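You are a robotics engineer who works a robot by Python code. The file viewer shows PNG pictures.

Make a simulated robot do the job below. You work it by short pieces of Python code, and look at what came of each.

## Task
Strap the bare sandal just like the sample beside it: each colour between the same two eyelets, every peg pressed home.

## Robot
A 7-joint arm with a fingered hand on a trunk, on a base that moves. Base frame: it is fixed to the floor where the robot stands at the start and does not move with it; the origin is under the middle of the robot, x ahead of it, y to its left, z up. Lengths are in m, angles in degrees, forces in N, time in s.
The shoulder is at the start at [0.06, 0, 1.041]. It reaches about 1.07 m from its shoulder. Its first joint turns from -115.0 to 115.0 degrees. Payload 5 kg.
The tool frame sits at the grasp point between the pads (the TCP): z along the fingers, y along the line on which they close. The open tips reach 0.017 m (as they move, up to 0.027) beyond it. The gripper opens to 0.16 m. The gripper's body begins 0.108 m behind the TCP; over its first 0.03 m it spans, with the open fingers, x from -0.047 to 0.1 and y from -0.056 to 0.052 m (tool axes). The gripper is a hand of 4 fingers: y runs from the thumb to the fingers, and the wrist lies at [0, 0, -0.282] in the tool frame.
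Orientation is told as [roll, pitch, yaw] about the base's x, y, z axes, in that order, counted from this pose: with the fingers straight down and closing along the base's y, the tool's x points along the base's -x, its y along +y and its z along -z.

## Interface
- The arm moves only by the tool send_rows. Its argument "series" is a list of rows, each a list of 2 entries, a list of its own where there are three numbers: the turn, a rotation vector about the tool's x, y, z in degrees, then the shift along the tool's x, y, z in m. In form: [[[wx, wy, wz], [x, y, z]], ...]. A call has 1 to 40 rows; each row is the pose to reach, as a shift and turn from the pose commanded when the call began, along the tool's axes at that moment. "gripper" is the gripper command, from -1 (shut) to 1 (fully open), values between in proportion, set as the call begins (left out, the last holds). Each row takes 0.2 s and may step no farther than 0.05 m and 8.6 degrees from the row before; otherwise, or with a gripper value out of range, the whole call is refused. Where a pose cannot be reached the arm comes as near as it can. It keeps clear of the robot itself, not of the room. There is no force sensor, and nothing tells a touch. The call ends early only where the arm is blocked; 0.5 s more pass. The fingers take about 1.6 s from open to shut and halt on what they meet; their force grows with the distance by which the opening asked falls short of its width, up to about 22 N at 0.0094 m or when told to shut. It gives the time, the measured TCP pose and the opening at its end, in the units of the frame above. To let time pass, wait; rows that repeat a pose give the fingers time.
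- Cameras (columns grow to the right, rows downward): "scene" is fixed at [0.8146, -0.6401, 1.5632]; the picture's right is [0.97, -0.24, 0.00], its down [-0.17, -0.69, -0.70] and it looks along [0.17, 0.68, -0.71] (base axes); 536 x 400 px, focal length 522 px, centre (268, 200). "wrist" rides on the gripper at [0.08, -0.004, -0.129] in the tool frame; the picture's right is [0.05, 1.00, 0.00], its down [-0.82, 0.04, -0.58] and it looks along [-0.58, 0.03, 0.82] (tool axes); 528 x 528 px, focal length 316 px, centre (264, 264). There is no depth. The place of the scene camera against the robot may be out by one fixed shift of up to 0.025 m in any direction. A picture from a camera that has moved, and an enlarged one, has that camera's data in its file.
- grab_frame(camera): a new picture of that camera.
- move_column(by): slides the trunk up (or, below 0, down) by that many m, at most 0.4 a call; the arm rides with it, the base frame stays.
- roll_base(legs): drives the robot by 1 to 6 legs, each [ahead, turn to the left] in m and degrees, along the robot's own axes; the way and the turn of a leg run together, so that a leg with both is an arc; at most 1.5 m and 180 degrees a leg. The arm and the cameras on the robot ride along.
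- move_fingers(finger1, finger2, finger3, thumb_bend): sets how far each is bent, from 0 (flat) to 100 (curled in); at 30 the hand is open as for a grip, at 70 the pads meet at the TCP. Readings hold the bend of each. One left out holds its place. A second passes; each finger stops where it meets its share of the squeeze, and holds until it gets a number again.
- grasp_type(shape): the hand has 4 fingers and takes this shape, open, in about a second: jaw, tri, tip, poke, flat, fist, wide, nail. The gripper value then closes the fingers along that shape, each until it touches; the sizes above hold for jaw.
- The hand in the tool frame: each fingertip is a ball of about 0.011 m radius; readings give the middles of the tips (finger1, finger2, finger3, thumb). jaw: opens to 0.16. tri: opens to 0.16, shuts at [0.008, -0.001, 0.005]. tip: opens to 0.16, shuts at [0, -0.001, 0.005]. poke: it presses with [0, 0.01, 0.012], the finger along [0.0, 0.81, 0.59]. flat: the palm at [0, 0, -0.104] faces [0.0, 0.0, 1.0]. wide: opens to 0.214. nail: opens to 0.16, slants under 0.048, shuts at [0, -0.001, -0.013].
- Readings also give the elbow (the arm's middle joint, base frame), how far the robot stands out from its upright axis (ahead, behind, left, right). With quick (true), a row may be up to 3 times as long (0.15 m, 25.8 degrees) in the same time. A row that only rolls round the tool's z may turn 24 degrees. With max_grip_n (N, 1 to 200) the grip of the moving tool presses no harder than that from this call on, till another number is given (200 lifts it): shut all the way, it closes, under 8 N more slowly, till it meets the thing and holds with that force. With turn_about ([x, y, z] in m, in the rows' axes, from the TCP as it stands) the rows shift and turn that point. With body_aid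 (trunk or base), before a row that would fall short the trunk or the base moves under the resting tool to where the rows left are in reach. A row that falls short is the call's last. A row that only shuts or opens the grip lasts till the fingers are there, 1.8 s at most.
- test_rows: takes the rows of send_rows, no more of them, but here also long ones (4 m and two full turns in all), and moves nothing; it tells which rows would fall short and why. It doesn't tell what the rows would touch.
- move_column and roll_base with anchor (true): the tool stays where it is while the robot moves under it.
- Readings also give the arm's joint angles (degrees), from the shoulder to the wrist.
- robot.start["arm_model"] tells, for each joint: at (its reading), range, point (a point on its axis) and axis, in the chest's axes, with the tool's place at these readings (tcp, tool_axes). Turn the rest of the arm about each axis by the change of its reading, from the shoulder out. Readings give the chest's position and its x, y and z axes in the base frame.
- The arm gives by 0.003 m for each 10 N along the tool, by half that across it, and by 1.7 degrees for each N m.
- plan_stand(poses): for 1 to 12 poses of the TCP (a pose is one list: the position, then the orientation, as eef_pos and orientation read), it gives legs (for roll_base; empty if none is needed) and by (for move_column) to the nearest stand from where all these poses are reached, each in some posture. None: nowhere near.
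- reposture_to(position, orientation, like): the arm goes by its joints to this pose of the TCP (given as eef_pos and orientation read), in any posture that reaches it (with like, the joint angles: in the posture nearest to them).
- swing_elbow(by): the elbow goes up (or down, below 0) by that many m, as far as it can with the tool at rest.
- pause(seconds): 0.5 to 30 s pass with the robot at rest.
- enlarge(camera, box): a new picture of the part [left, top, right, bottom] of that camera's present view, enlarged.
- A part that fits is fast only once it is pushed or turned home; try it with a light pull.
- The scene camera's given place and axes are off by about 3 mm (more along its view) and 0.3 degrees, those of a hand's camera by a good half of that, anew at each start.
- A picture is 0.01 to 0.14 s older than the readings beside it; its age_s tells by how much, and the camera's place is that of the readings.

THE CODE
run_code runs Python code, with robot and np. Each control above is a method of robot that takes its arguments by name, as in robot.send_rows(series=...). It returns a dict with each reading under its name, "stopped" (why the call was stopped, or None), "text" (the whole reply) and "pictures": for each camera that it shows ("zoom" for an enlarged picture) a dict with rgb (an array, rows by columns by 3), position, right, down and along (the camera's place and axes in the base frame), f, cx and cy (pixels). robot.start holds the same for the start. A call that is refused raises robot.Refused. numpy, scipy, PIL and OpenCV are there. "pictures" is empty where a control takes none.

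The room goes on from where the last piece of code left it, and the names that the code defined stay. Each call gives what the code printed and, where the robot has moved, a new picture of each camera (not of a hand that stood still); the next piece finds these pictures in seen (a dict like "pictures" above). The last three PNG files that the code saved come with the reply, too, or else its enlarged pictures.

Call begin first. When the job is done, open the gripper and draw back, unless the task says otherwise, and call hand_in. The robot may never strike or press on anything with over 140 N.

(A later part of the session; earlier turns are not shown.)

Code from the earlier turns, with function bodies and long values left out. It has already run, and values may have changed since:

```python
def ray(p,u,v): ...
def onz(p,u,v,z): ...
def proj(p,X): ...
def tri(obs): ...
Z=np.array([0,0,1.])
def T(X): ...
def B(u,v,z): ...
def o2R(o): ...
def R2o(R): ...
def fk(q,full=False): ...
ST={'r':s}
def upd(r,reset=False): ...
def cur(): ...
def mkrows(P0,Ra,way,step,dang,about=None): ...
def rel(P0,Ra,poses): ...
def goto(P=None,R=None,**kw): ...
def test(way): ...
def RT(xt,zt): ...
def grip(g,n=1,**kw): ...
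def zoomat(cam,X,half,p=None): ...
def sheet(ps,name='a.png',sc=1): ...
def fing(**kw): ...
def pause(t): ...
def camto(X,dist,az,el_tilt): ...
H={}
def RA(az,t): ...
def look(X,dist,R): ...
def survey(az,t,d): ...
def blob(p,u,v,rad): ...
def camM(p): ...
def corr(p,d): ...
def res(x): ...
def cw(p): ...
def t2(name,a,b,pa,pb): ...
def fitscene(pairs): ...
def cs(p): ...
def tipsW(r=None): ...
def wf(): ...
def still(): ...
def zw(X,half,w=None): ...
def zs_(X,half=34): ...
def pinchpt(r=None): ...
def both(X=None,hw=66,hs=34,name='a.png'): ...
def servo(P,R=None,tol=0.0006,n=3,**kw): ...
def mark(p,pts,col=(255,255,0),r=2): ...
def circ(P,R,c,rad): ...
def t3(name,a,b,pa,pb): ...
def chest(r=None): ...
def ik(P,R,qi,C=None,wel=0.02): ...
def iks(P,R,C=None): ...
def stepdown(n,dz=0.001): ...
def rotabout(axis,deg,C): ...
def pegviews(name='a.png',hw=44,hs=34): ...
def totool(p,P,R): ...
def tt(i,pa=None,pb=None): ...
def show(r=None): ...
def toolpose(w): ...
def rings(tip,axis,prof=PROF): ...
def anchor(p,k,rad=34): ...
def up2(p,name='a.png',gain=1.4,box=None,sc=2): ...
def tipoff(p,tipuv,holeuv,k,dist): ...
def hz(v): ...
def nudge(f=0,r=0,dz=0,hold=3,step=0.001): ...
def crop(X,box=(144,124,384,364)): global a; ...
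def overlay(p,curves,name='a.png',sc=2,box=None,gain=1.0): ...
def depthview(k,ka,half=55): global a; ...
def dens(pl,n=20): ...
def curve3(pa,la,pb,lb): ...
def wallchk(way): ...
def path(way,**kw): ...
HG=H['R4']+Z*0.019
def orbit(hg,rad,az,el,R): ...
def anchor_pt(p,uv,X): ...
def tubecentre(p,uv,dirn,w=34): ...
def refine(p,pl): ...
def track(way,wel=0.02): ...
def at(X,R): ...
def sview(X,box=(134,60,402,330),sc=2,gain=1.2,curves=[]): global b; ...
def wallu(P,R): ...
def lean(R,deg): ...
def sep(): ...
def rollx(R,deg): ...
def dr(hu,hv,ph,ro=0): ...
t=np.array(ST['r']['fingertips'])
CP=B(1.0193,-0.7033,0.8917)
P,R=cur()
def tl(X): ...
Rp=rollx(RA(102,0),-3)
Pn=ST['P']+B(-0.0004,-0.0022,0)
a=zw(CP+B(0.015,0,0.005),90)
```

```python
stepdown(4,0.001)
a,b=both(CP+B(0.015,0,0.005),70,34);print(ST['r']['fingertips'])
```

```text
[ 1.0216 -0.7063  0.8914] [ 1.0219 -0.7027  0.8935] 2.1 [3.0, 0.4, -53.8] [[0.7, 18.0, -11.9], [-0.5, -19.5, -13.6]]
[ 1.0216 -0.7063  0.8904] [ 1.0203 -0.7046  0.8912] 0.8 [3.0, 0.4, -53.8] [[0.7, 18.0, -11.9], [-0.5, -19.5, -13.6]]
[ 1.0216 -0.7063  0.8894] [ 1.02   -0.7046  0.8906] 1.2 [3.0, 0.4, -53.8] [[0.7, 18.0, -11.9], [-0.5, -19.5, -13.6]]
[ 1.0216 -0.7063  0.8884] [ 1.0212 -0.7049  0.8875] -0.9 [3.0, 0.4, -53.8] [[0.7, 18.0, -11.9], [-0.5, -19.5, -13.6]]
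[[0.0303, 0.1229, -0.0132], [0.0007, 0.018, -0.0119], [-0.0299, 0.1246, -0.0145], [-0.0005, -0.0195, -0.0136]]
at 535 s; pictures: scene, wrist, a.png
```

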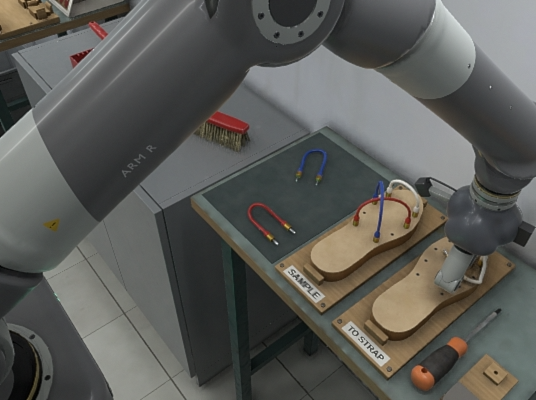

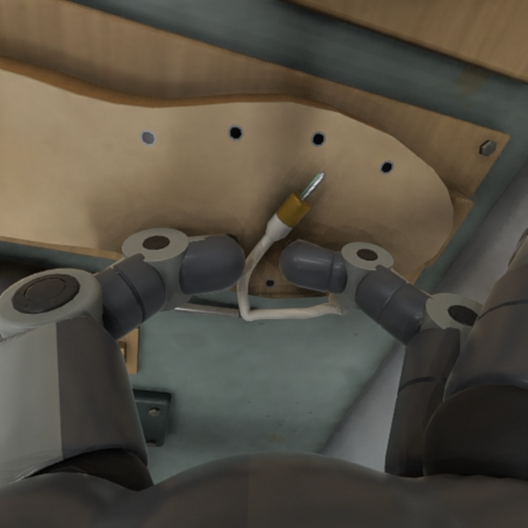

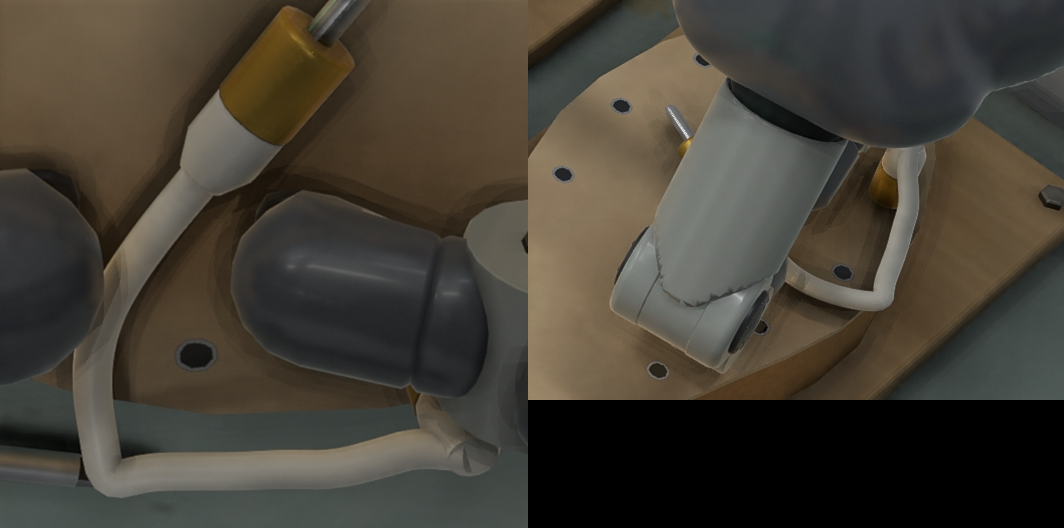

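```python
def fixzoom(box): return cw(robot.enlarge(camera='wrist',box=box)['pictures']['zoom'])
bx=[225,239,313,327]
def trk():
    z=fixzoom(bx);c=proj(z,H['R3']);return blob(z,*c,34)
print(trk())
for i in range(3):
    goto(ST['P']-Z*0.001,hold=3,quiet=True);print(T(ST['P'])[2],ST['r']['eef_pos'][2],trk(),ST['r']['fingertips'][1::2])
```

```text
(np.float64(270.0109152972113), np.float64(265.2826363146466))
0.8873869479971143 0.8875 (np.float64(269.92266847219906), np.float64(264.70875944492434)) [[0.0007, 0.018, -0.0119], [-0.0005, -0.0195, -0.0136]]
0.8863869479971143 0.887 (np.float64(276.3991598698686), np.float64(278.0828661975932)) [[0.0007, 0.018, -0.0119], [-0.0005, -0.0195, -0.0136]]
0.8853869479971143 0.8875 (np.float64(288.0060223114725), np.float64(279.3267740367337)) [[0.0007, 0.018, -0.0119], [0.0008, -0.0194, -0.0143]]
at 538 s; pictures: scene, wrist, 749_zoom.png, 751_zoom.png, 753_zoom.png
```

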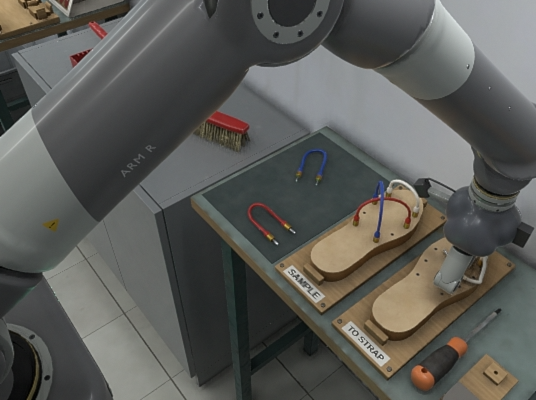

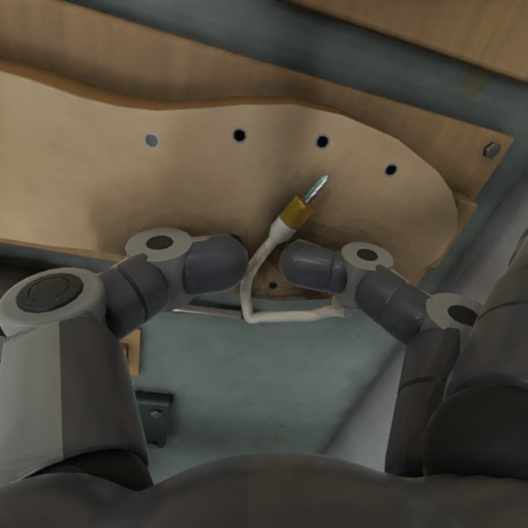

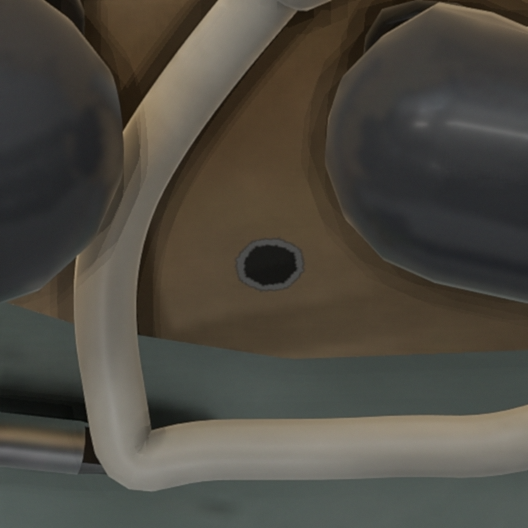

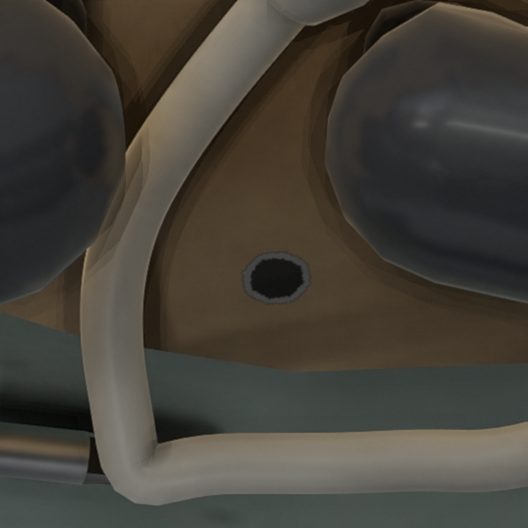

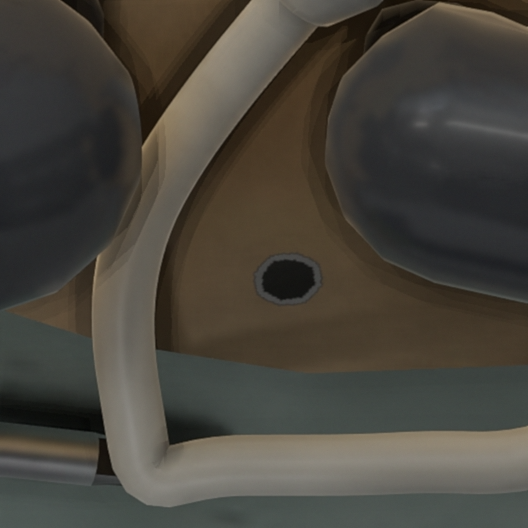

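```python
goto(ST['P']+Z*0.001,hold=1,quiet=True)
grip(-1,8,max_grip_n=5)
a1=zw(CP+B(0.005,0.005,0.005),60)
goto(ST['P']+Z*0.012,step=0.003,hold=2)
a2=zw(CP+B(0.005,0.005,0.015),60);sheet([a1,a2]);print(ST['r']['fingertips'])
```

```text
grip -1 gap 0.0 bend [17.0, 75.0, 23.0, 85.0] tips [[0.0296, 0.1057, 0.0002], [-0.0002, 0.0081, -0.0118], [-0.0295, 0.0998, 0.0017], [0.0, -0.014, -0.0124]] None
t 542.0 uvz [ 1.0197 -0.7064  0.898 ] ori [3.1, 0.4, -53.9] gap 0.0 stop None q [7.2, 48.5, -9.5, 82.9, -2.6, 54.9, -47.8] | cmd-meas [1.8955 0.0266 0.3869] 0.57
    elbow [ 0.7013 -0.604   1.4066]
[[0.0298, 0.1088, 0.0004], [-0.0002, 0.0081, -0.0118], [-0.0295, 0.0998, 0.0017], [0.0, -0.014, -0.0124]]
at 542 s; pictures: scene, wrist, a.png
```

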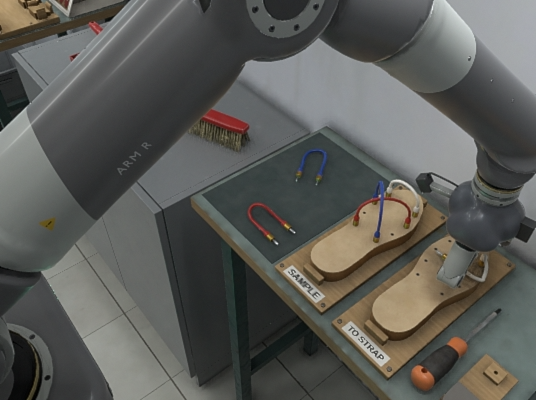

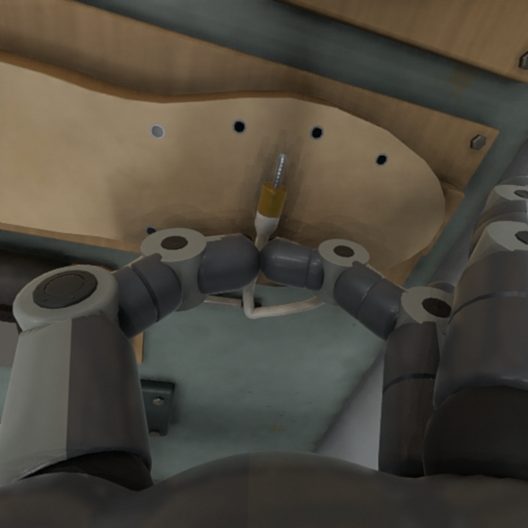

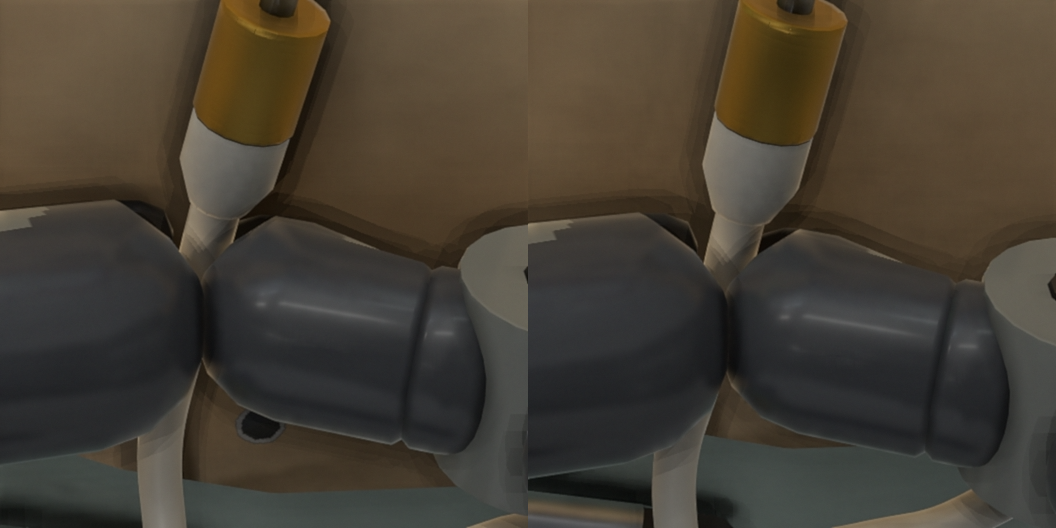

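```python
goto(ST['P']+Z*0.015+B(0.002,0.006,0),step=0.003,hold=1,quiet=True)
a1=zw(pinchpt()+B(0,0.015,-0.02),60)
goto(ST['P']+Z*0.022+B(0.004,0.012,0),step=0.003,hold=3)
a,b=both(pinchpt()+B(0,0.015,-0.025),60,36,'b.png');sheet([a1,a]);print(ST['r']['fingertips'])
```

```text
t 546.0 uvz [ 1.0258 -0.6857  0.9355] ori [3.0, 0.2, -53.7] gap 0.0 stop None q [5.2, 45.7, -10.0, 82.0, -4.6, 59.2, -46.8] | cmd-meas [ 1.7924 -2.5996 -0.1131] 0.28
    elbow [ 0.6887 -0.5966  1.4201]
[[0.0298, 0.1088, 0.0004], [-0.0002, 0.0081, -0.0118], [-0.0295, 0.0998, 0.0017], [-0.0001, -0.0131, -0.0131]]
at 546 s; pictures: scene, wrist, b.png, a.png
```

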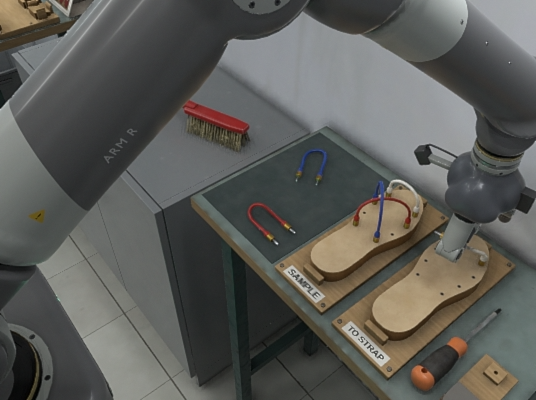

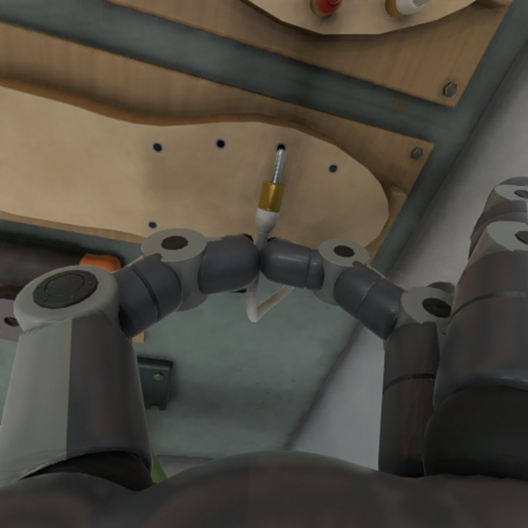

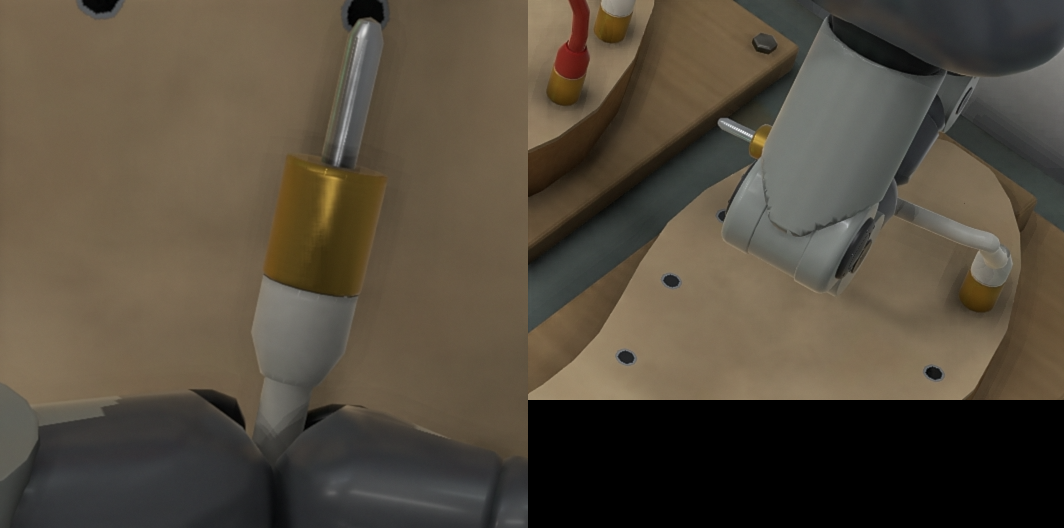

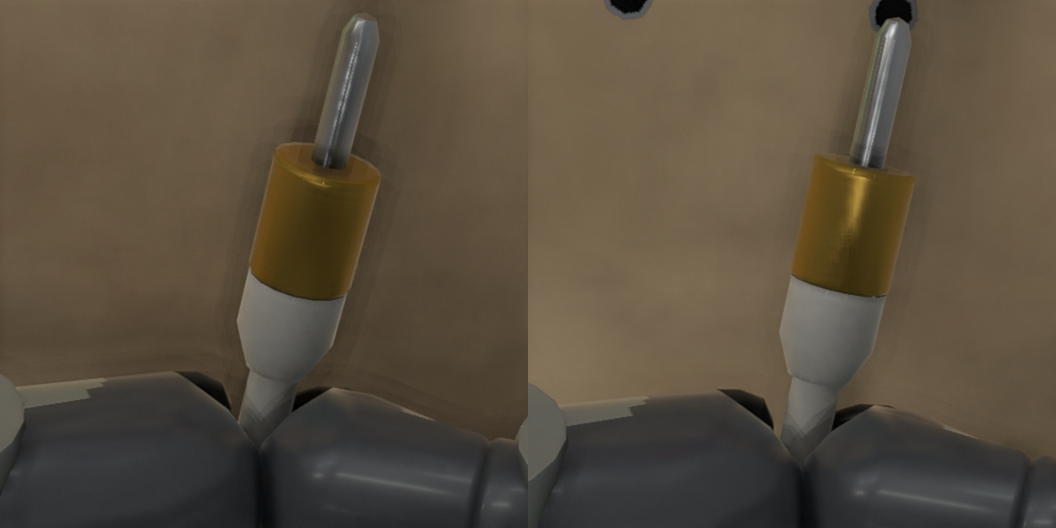

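```python
tipB=t3('tip',a,b,(368,22),(722,123))
cb=t3('collar bottom',a,b,(339,163),(757,137))
P,R=cur();print((R.T@(tipB-P)*1000).round(1),(R.T@(cb-P)*1000).round(1))
d=T(tipB-cb);print(d*1000,np.degrees(np.arcsin(d[2]/np.linalg.norm(d))))
# boot end on its ray, 35.5 mm from the tip
o,dd=ray(a,284,378)
ss=np.linspace(0.12,0.18,601);L=[np.linalg.norm(o+dd*s-tipB) for s in ss]
for s,l in list(zip(ss,L))[::40]: print(round(s,3),round(l*1000,1),(R.T@(o+dd*s-P)*1000).round(1))
```

```text
tip [ 1.0253 -0.642   0.9286] [0.533 0.533]
collar bottom [ 1.025  -0.6541  0.9337] [1.0564 1.0564]
[42.9  8.1  7.5] [31.1  5.6  2.2]
[ 0.2287 12.0391 -5.054 ] -22.768763018802165
0.12 39.6 [ 21.1   1.4 -25. ]
0.124 38.0 [ 19.2   1.4 -21.5]
0.128 36.7 [ 17.2   1.5 -18. ]
0.132 35.9 [ 15.3   1.6 -14.5]
0.136 35.4 [ 13.3   1.7 -11. ]
0.14 35.4 [11.4  1.8 -7.5]
0.144 35.9 [ 9.4  1.9 -4. ]
0.148 36.8 [ 7.5  1.9 -0.5]
0.152 38.1 [5.5 2.  3. ]
0.156 39.7 [3.6 2.1 6.5]
0.16 41.7 [ 1.7  2.2 10. ]
0.164 43.9 [-0.3  2.3 13.4]
0.168 46.4 [-2.2  2.4 16.9]
0.172 49.1 [-4.2  2.4 20.4]
0.176 52.0 [-6.1  2.5 23.9]
0.18 55.0 [-8.1  2.6 27.4]
at 546 s; pictures: none, as the robot has not moved
```

```python
Ppick=B(1.0216,-0.7063,0.8864);xh=hz(Rp[:,0]);yh=np.cross(-Z,xh)
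path([(Ppick+xh*0.011+Z*0.02,Rp),(Ppick+xh*0.011+Z*0.0025,Rp)],step=0.003,hold=2)
grip(-0.82,6)
a=zw(CP+B(0.0,0.015,0.005),70);sheet([a]);print(tl(H['R4']))
```

```text
t 549.9 uvz [ 1.0176 -0.6932  0.8904] ori [2.9, 0.5, -53.8] gap 0.0 stop None q [6.5, 48.8, -9.0, 83.9, -2.4, 53.3, -46.3] | cmd-meas [ 1.7539 -2.3517 -1.5   ] 0.59
    elbow [ 0.6996 -0.6065  1.4059]
grip -0.82 gap 0.0151 bend [0.0, 71.0, 2.0, 57.0] tips [[0.0295, 0.1242, -0.0148], [0.0, 0.0177, -0.0119], [-0.0299, 0.1246, -0.0151], [0.0, -0.0207, -0.0143]] None
[-30.9  40.    1.3]
at 552 s; pictures: scene, wrist, a.png
```

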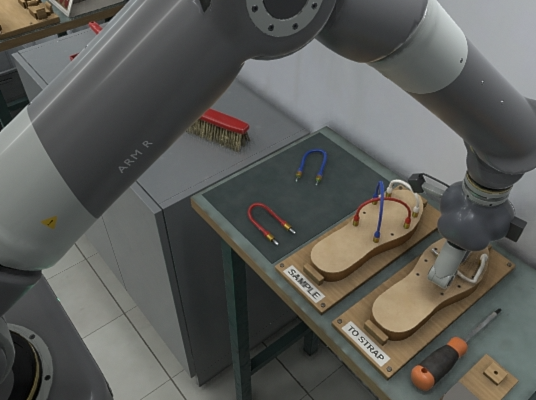

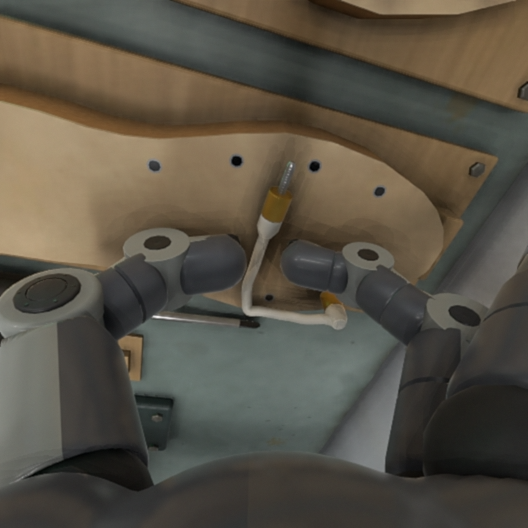

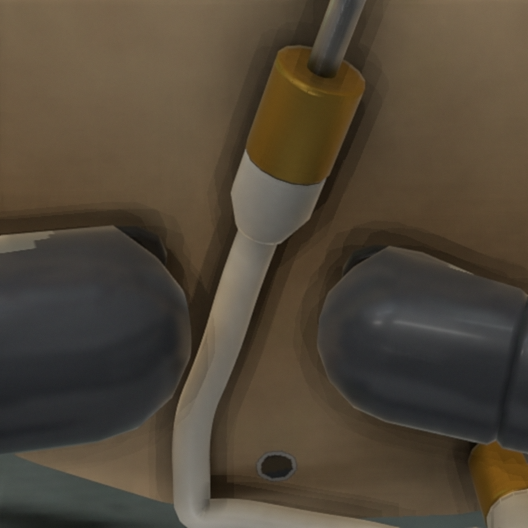

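```python
for n,p,z in (('boot',(259,236),0.8943),('c1',(245,275),0.8925),('c2',(230,320),0.892),('c3',(212,370),0.892),('c4',(196,420),0.892),('R3',(276,465),0.889)):
    print(n,tl(onz(a,*p,z)),T(onz(a,*p,z)))
print('R3',tl(H['R3']))
goto(ST['P']+Z*0.002,quiet=True)
goto(ST['P']-xh*0.010-yh*0.003,step=0.002,hold=2)
a=zw(CP+B(0.0,0.005,0.005),70);sheet([a]);print(tl(H['R4']))
```

```text
boot [ 6.9  1.8 -4. ] [ 1.018  -0.6861  0.8943]
c1 [ 0.2  0.5 -2.2] [ 1.0181 -0.693   0.8925]
c2 [-7.  -1.1 -1.7] [ 1.018  -0.7003  0.892 ]
c3 [-15.1  -3.2  -1.7] [ 1.0176 -0.7087  0.892 ]
c4 [-23.6  -5.1  -1.7] [ 1.0174 -0.7174  0.892 ]
R3 [-34.3   6.8   1.3] [ 1.0312 -0.7254  0.889 ]
R3 [-32.7   7.    1.3]
t 554.1 uvz [ 1.0167 -0.7047  0.8906] ori [2.9, 0.5, -53.8] gap 0.0151 stop None q [7.5, 48.9, -9.0, 83.4, -2.5, 53.7, -47.3] | cmd-meas [ 1.7374 -1.2705  0.3   ] 0.59
    elbow [ 0.7007 -0.6072  1.4035]
[-19.9  43.3   1.6]
at 554 s; pictures: scene, wrist, a.png
```

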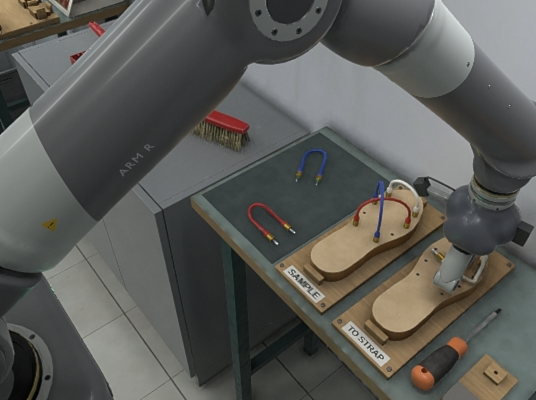

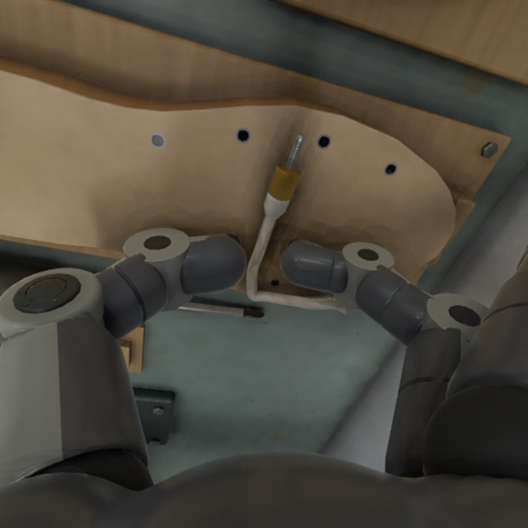

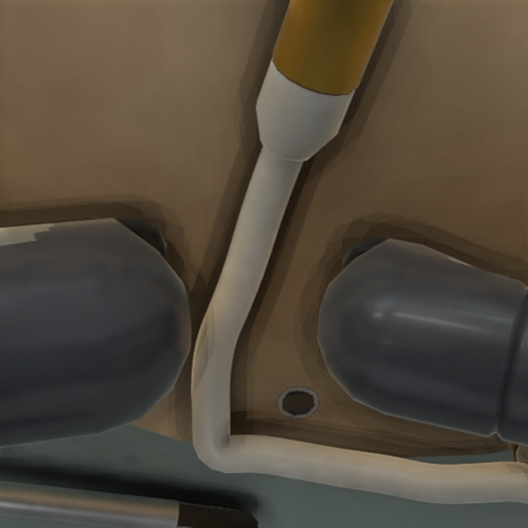

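```python
Pn=ST['P'].copy();Pn[2]=0.8860
goto(Pn,step=0.002,hold=3)
grip(-1,8,max_grip_n=5)
goto(ST['P']+Z*0.012,step=0.003,hold=1,quiet=True)
a1=zw(pinchpt()+B(0,0.015,-0.01),60)
goto(ST['P']+Z*0.037+B(0.008,0.016,0),step=0.003,hold=3)
a,b=both(pinchpt()+B(0,0.015,-0.025),60,36,'b.png');sheet([a1,a]);print(ST['r']['fingertips'])
```

```text
t 555.4 uvz [ 1.0156 -0.7052  0.8873] ori [2.9, 0.5, -53.9] gap 0.0153 stop None q [7.6, 49.1, -8.9, 83.7, -2.4, 53.2, -47.2] | cmd-meas [ 2.8386 -0.7833 -1.3   ] 0.65
    elbow [ 0.7031 -0.6101  1.4031]
grip -1 gap 0.0 bend [21.0, 75.0, 23.0, 85.0] tips [[0.0297, 0.1018, 0.0009], [-0.0001, 0.0083, -0.0095], [-0.0295, 0.1005, 0.0016], [0.0002, -0.0128, -0.0121]] None
t 562.8 uvz [ 1.0235 -0.6884  0.9358] ori [2.9, 0.3, -53.7] gap 0.0 stop None q [5.6, 45.5, -9.6, 82.3, -4.9, 59.0, -46.6] | cmd-meas [ 2.9848 -1.5347 -0.8   ] 0.37
    elbow [ 0.687  -0.5973  1.42  ]
[[0.0301, 0.0995, 0.0016], [-0.0001, 0.0083, -0.0095], [-0.0295, 0.1005, 0.0016], [0.0002, -0.0128, -0.0121]]
at 563 s; pictures: scene, wrist, b.png, a.png
```

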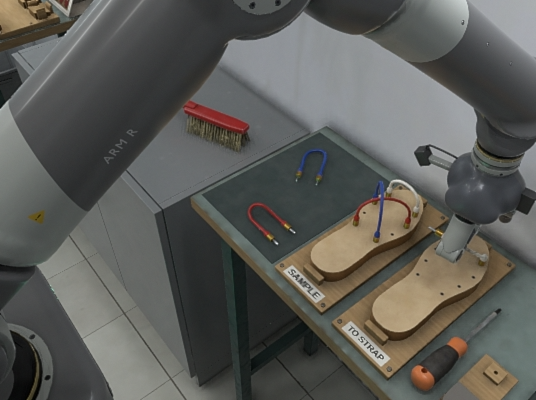

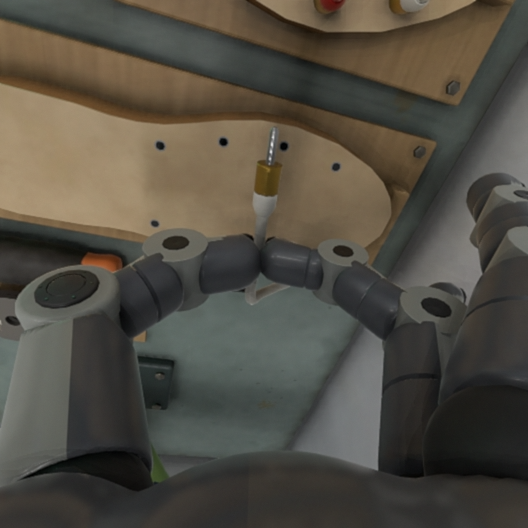

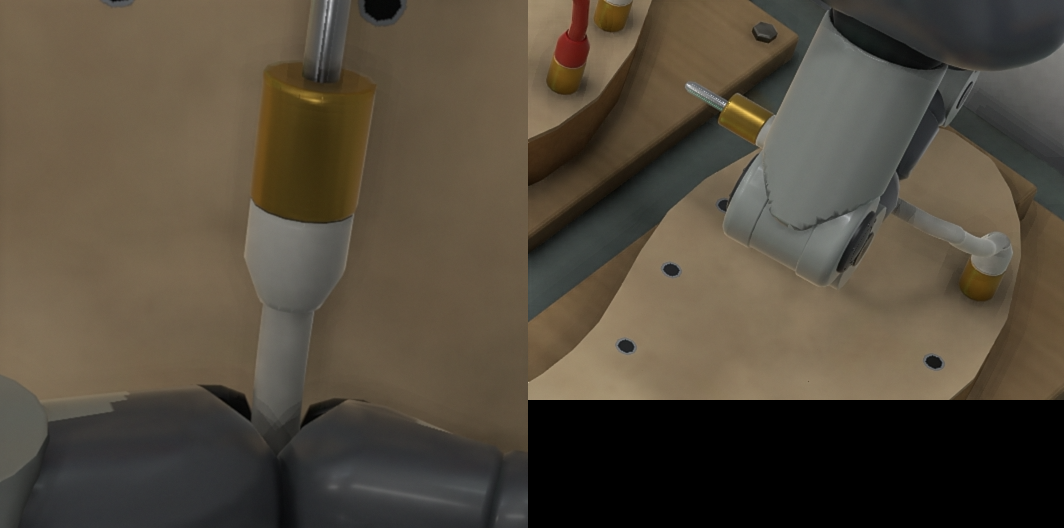

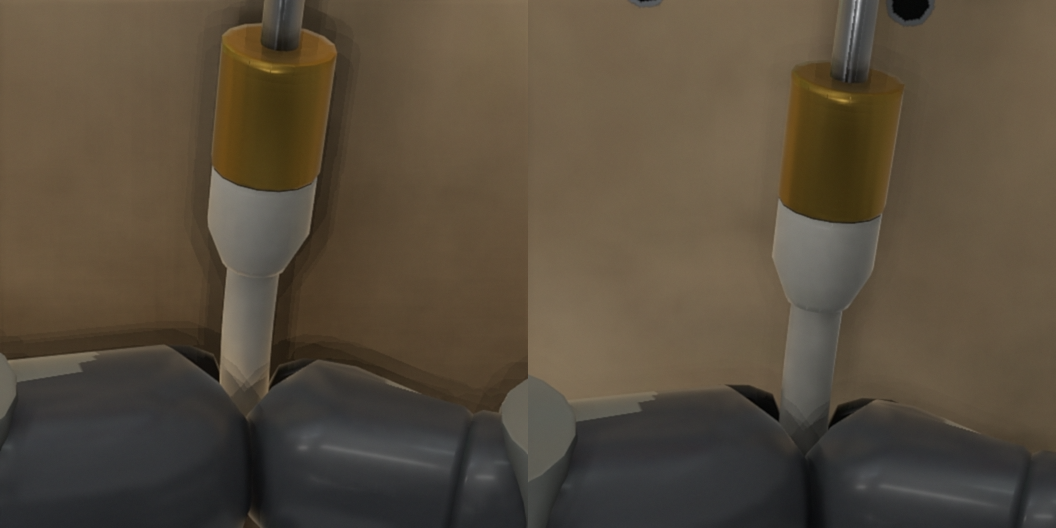

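```python
a,b=both(pinchpt()+B(0,0.025,-0.02),80,36,'b.png')
ST['r']=robot.pause(seconds=12)
a2,b2=both(pinchpt()+B(0,0.025,-0.02),80,36,'a.png')
```

```text
at 575 s; pictures: scene, wrist, b.png, a.png
```

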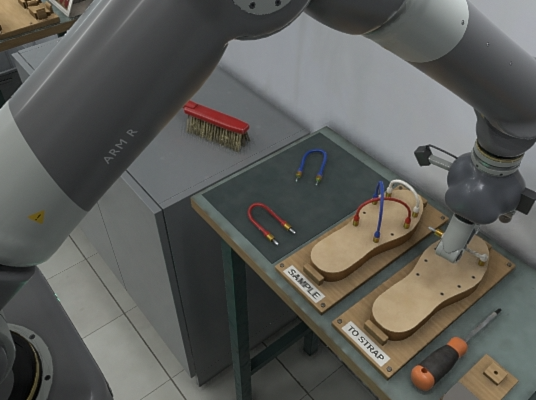

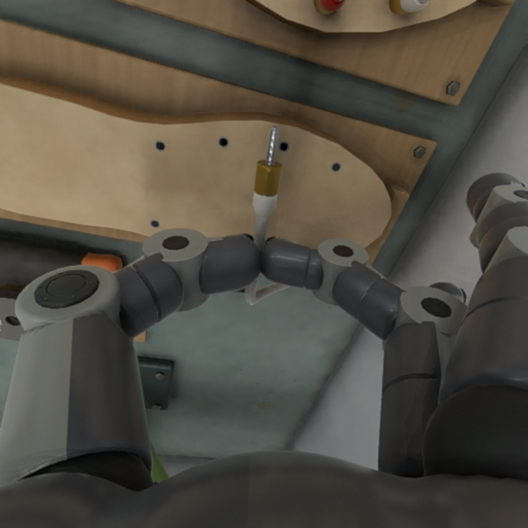

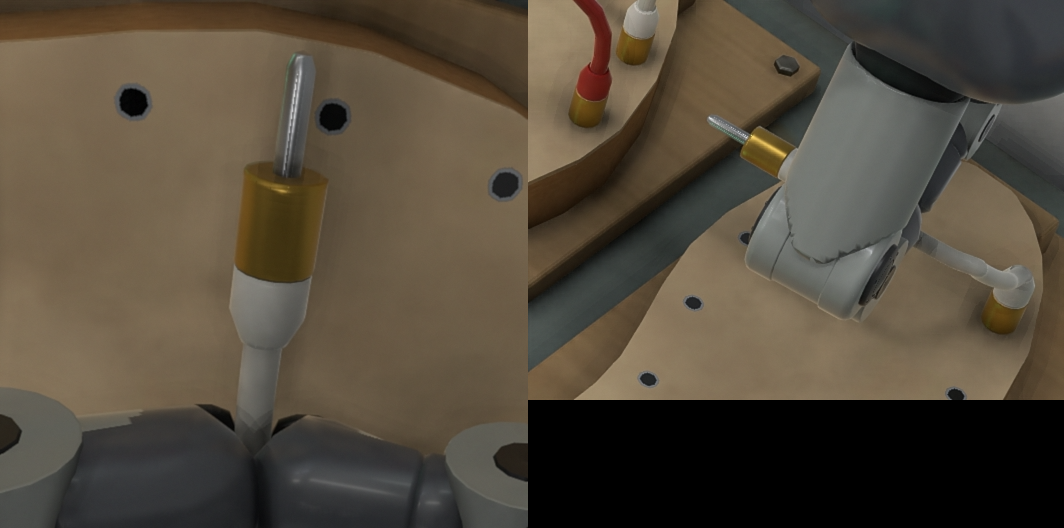

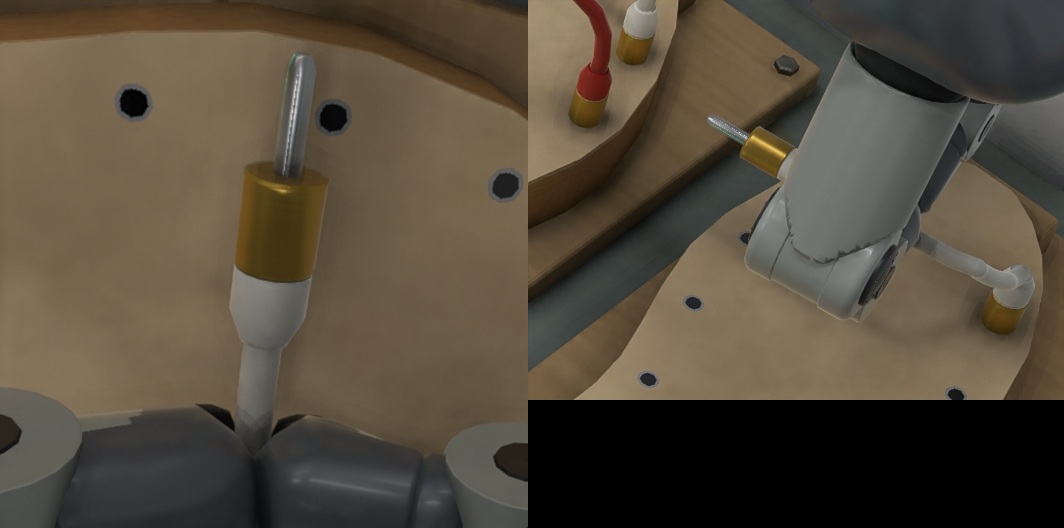

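```python
a,b=a2,b2
tipB=t3('tip',a,b,(301,55),(709,120))
cb=t3('collar bottom',a,b,(288,174),(748,140))
ct=t3('collar top',a,b,(273,270),(786,164))
P,R=cur()
for X in (tipB,cb,ct): print((R.T@(X-P)*1000).round(1))
d=T(tipB-ct);print(d*1000,np.degrees(np.arcsin(d[2]/np.linalg.norm(d))))
TIP=R.T@(tipB-P)
```

```text
tip [ 1.0165 -0.6334  0.9382] [0.3422 0.3422]
collar bottom [ 1.0181 -0.6463  0.9398] [0.7266 0.7266]
collar top [ 1.0195 -0.6587  0.9396] [0.6911 0.6911]
[55.1  4.5 -1.7]
[42.2  3.6 -3.6]
[29.8  2.4 -3.6]
[-3.0394 25.2374 -1.4703] -3.310453853264105
at 575 s; pictures: none, as the robot has not moved
```

```python
def tp(X,R): return X-R@TIP,R
def RB(az,t,ro=-6): return rollx(RA(az,t),ro)
def chk(P,R):
    ft=np.array(ST['r']['fingertips'])
    print('pinch',T(P),'f1',T(P+R@ft[0]),'f3',T(P+R@ft[2]),'cam',T(P+R@[0.1,0.02,-0.108]),T(P+R@[0.1,0.02,-0.14]),'thumb',T(P+R@[0,-0.088,-0.045]),'dR4',np.linalg.norm(P-HG).round(3))
way=[(B(1.022,-0.725,0.945),RB(108,-8)),(B(1.020,-0.752,0.945),RB(120,-22)),tp(H['R2']+Z*0.012,RB(122,-40))]
for w_ in way: chk(*w_)
track(way);test(way)
```

```text
pinch [ 1.022 -0.725  0.945] f1 [ 1.1067 -0.6649  0.9495] f3 [ 1.1259 -0.7207  0.9579] cam [ 0.9949 -0.6137  1.0395] [ 0.9903 -0.6105  1.071 ] thumb [ 0.9328 -0.7488  0.9802] dR4 0.056
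pinch [ 1.02  -0.752  0.945] f1 [ 1.0902 -0.6754  0.9419] f3 [ 1.1187 -0.7227  0.9643] cam [ 0.9606 -0.6319  1.0091] [ 0.9517 -0.6232  1.0386] thumb [ 0.9335 -0.7866  0.978 ] dR4 0.068
pinch [ 1.0186 -0.7599  0.9347] f1 [ 1.0874 -0.683   0.9221] f3 [ 1.1124 -0.7212  0.9605] cam [ 0.948  -0.6307  0.9543] [ 0.9343 -0.6151  0.9787] thumb [ 0.9283 -0.7894  0.9619] dR4 0.068
6.0 105.0 [ 12.4  43.1   0.   85.4 -16.   53.1 -40.4] 0.0
10.0 108.0 [ 12.9  41.1   0.   88.8 -18.1  47.7 -39.9] 0.0
16.0 114.0 [ 12.2  39.1   0.   93.8 -24.9  39.3 -35.8] 0.0
23.0 120.0 [ 11.8  37.5   0.   98.7 -35.3  31.2 -28.2] 0.0
32.0 121.0 [  9.3  37.1   0.  104.5 -63.9  26.    2.3] 0.0
40.0 122.0 [  7.   38.1  -0.  109.2 -96.9  29.6  33.1] 0.0
every row is in reach
fingertips at the last pose, as now bent (base frame): [[1.271, -0.17, 0.922], [1.238, -0.259, 0.943], [1.309, -0.195, 0.961], [1.226, -0.276, 0.944]]
at 575 s; pictures: scene, wrist
```

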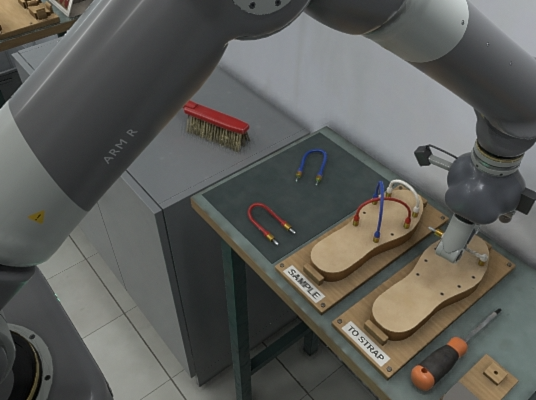

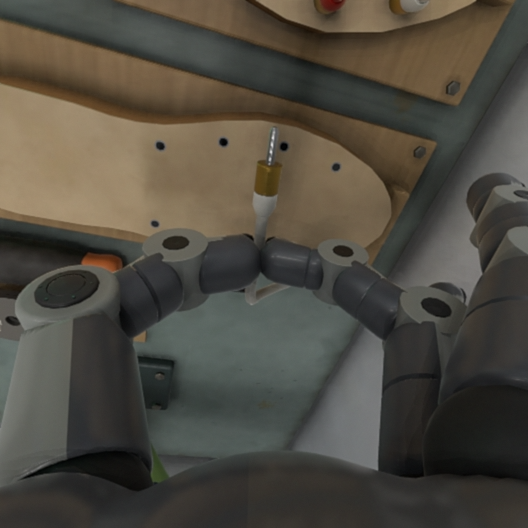

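```python
grip(-1,1,max_grip_n=10)
path(way,step=0.006,dang=3,hold=2)
a,b=both(H['R2']+B(0.008,-0.012,0.018),80,36,'a.png')
```

```text
grip -1 gap 0.0 bend [25.0, 75.0, 25.0, 85.0] tips [[0.0297, 0.0966, 0.0039], [-0.0001, 0.0083, -0.0095], [-0.0306, 0.0966, 0.0025], [0.0002, -0.0128, -0.0121]] None
t 580.2 uvz [ 1.0177 -0.7578  0.9356] ori [6.1, -39.8, -33.5] gap 0.0 stop None q [-26.4, 46.8, -41.8, 109.3, -13.3, 5.1, -21.5] | cmd-meas [ 0.9317 -2.052  -0.8917] 0.22
    elbow [ 0.6701 -0.449   1.424 ]
at 580 s; pictures: scene, wrist, a.png
```

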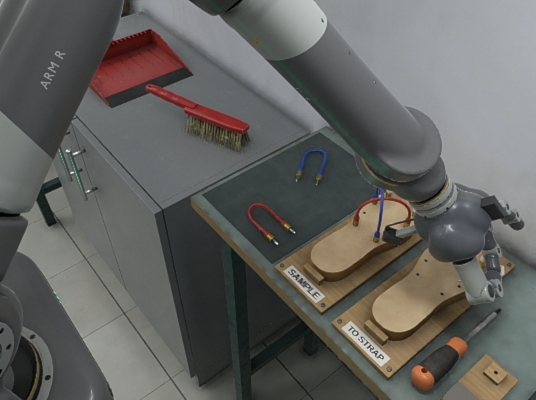

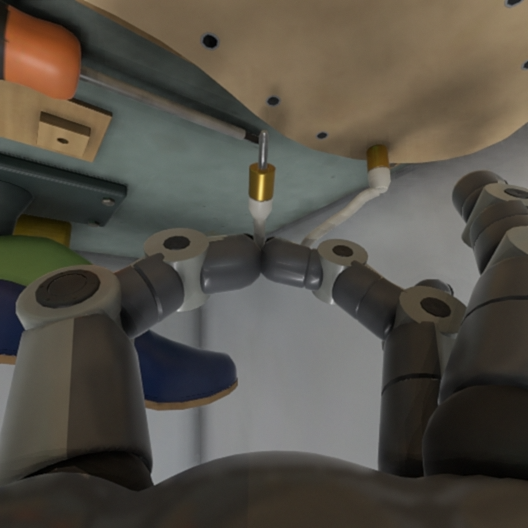

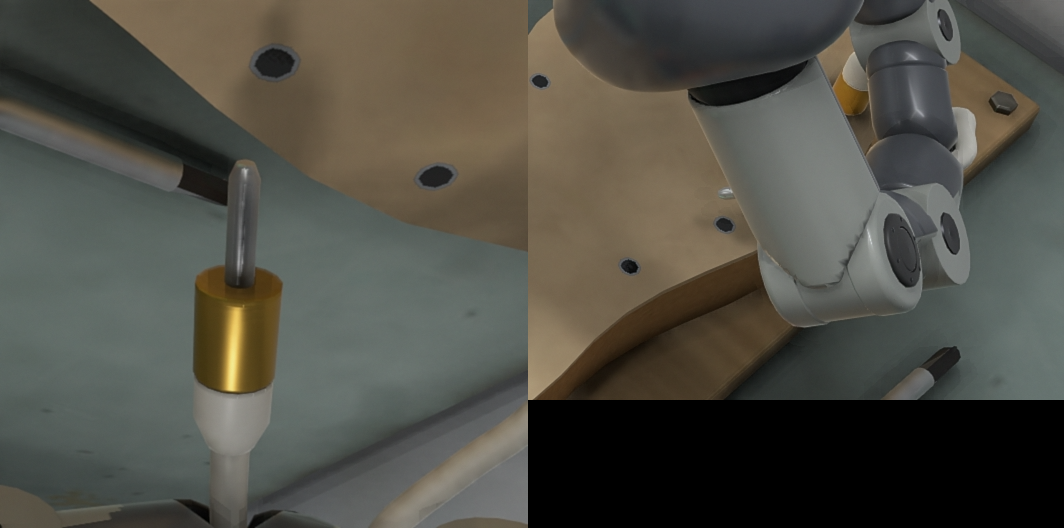

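```python
Xt=t3('tip',a,b,(245,163),(721,193));Xh=t3('hole',a,b,(274,63),(724,225));print(T(Xh-Xt)*1000)
P,R=cur();print((R.T@(Xt-P)*1000).round(1))
goto(ST['P']+(Xh-Xt)+Z*0.004,step=0.003,hold=3)
a,b=both(H['R2']+B(0.003,-0.004,0.008),44,25,'a.png')
```

```text
tip [ 0.9929 -0.7184  0.9069] [0.0461 0.0461]
hole [ 0.9998 -0.7204  0.8884] [0.3052 0.3052]
[  6.8243  -1.9504 -18.5148]
[54.1  0.7 -7.7]
t 582.1 uvz [ 1.0231 -0.7599  0.92  ] ori [6.1, -39.8, -33.5] gap 0.0 stop None q [-25.5, 49.1, -41.1, 108.0, -12.5, 4.2, -20.8] | cmd-meas [ 2.3124 -1.9612  0.1934] 0.22
    elbow [ 0.6784 -0.4502  1.4107]
at 582 s; pictures: scene, wrist, a.png
```

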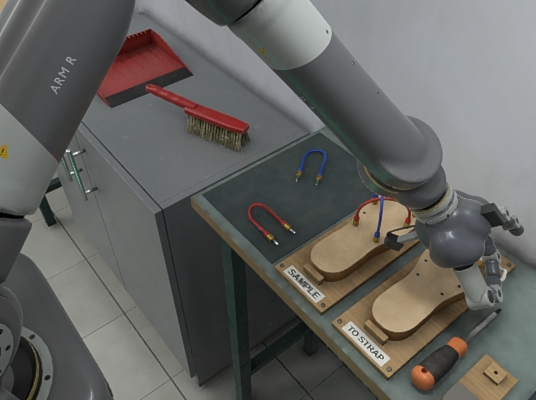

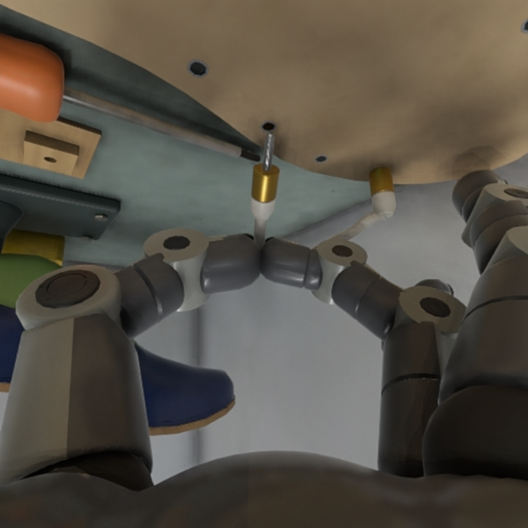

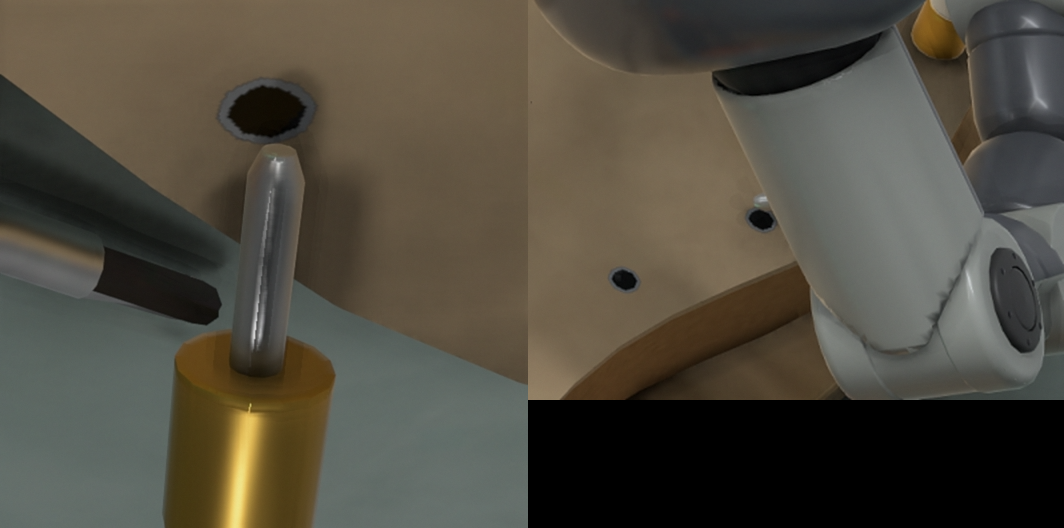

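```python
Xt=t3('tip',a,b,(279,150),(756,202));Xh=t3('hole',a,b,(267,110),(761,219));print(T(Xh-Xt)*1000)
P,R=cur();TIP=R.T@(Xt-P);print((TIP*1000).round(1));print(T(tipsW()[0]))
Xc=ST['P']+ST['R']@TIP
Rn=RB(122,-40,-11);e=Xh-Xt;e[2]=0
path([tp(Xc+e,Rn)],step=0.002,dang=2,hold=3);print(T(tipsW()[0]))
a,b=both(H['R2']+B(0.003,-0.004,0.008),44,25,'a.png')
```

```text
tip [ 0.9983 -0.7187  0.8937] [0.2342 0.2342]
hole [ 0.9992 -0.7206  0.8893] [0.2201 0.2201]
[ 0.8969 -1.8772 -4.3865]
[ 53.8   1.9 -10.4]
[ 1.0879 -0.687   0.9058]
t 583.4 uvz [ 1.0241 -0.7606  0.9201] ori [11.1, -39.8, -33.7] gap 0.0 stop None q [-22.5, 47.0, -38.8, 110.8, -11.9, -4.0, -20.1] | cmd-meas [ 2.995  -2.6877  0.0677] 0.25
    elbow [ 0.6738 -0.4684  1.4194]
[ 1.0856 -0.684   0.9122]
at 583 s; pictures: scene, wrist, a.png
```

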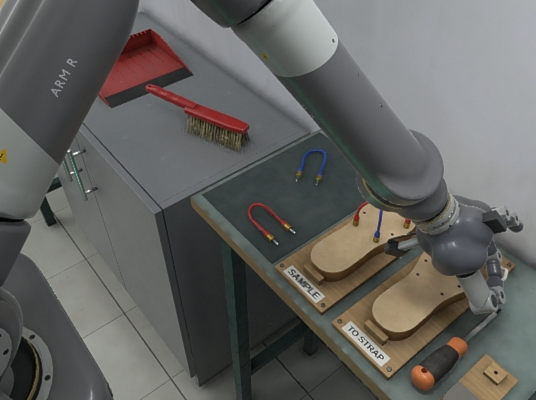

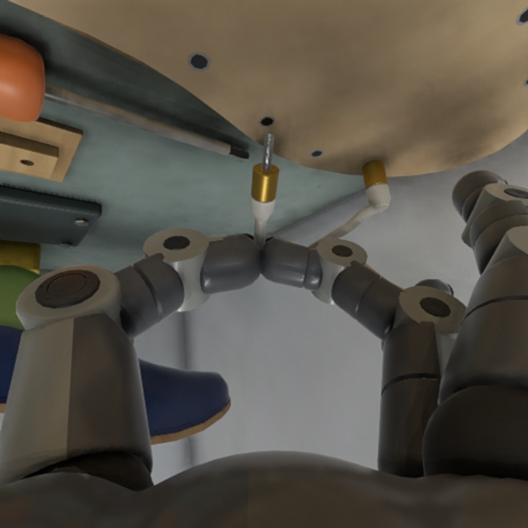

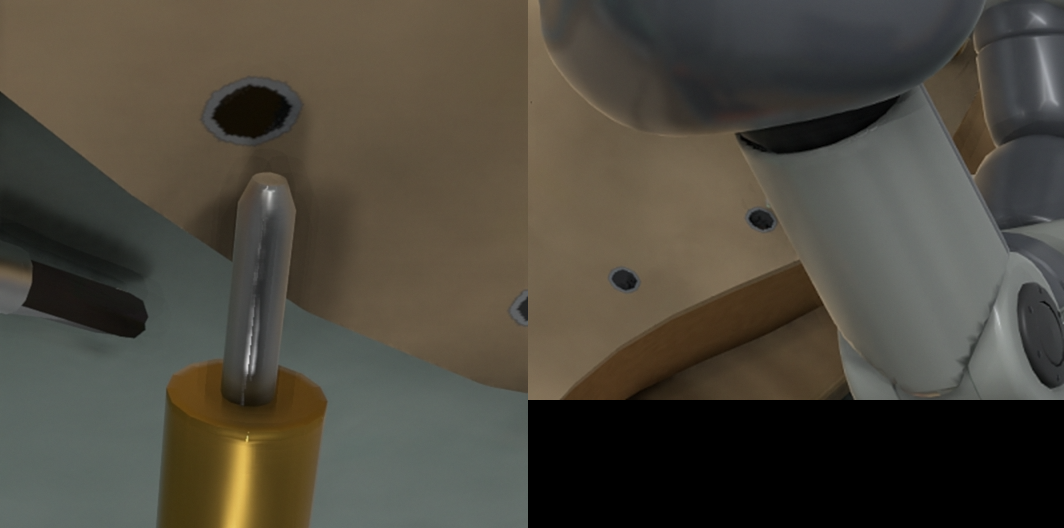

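```python
bx=[224,104,312,192]
ims=[]
for i in range(4):
    goto(ST['P']-Z*0.0015,hold=2,quiet=True);ims.append(fixzoom(bx)['rgb'][:,132:396])
sheet(ims);print(T(tipsW()[0]));show()
```

```text
[ 1.0866 -0.6868  0.907 ]
t 586.3 uvz [ 1.0251 -0.7634  0.9149] ori [11.1, -39.8, -33.7] gap 0.0 stop None q [-22.3, 47.8, -38.7, 110.8, -11.5, -4.9, -19.7] | cmd-meas [ 1.9964  0.1851 -0.7323] 0.25
    elbow [ 0.6781 -0.464   1.4168]
at 587 s; pictures: scene, wrist, a.png
```

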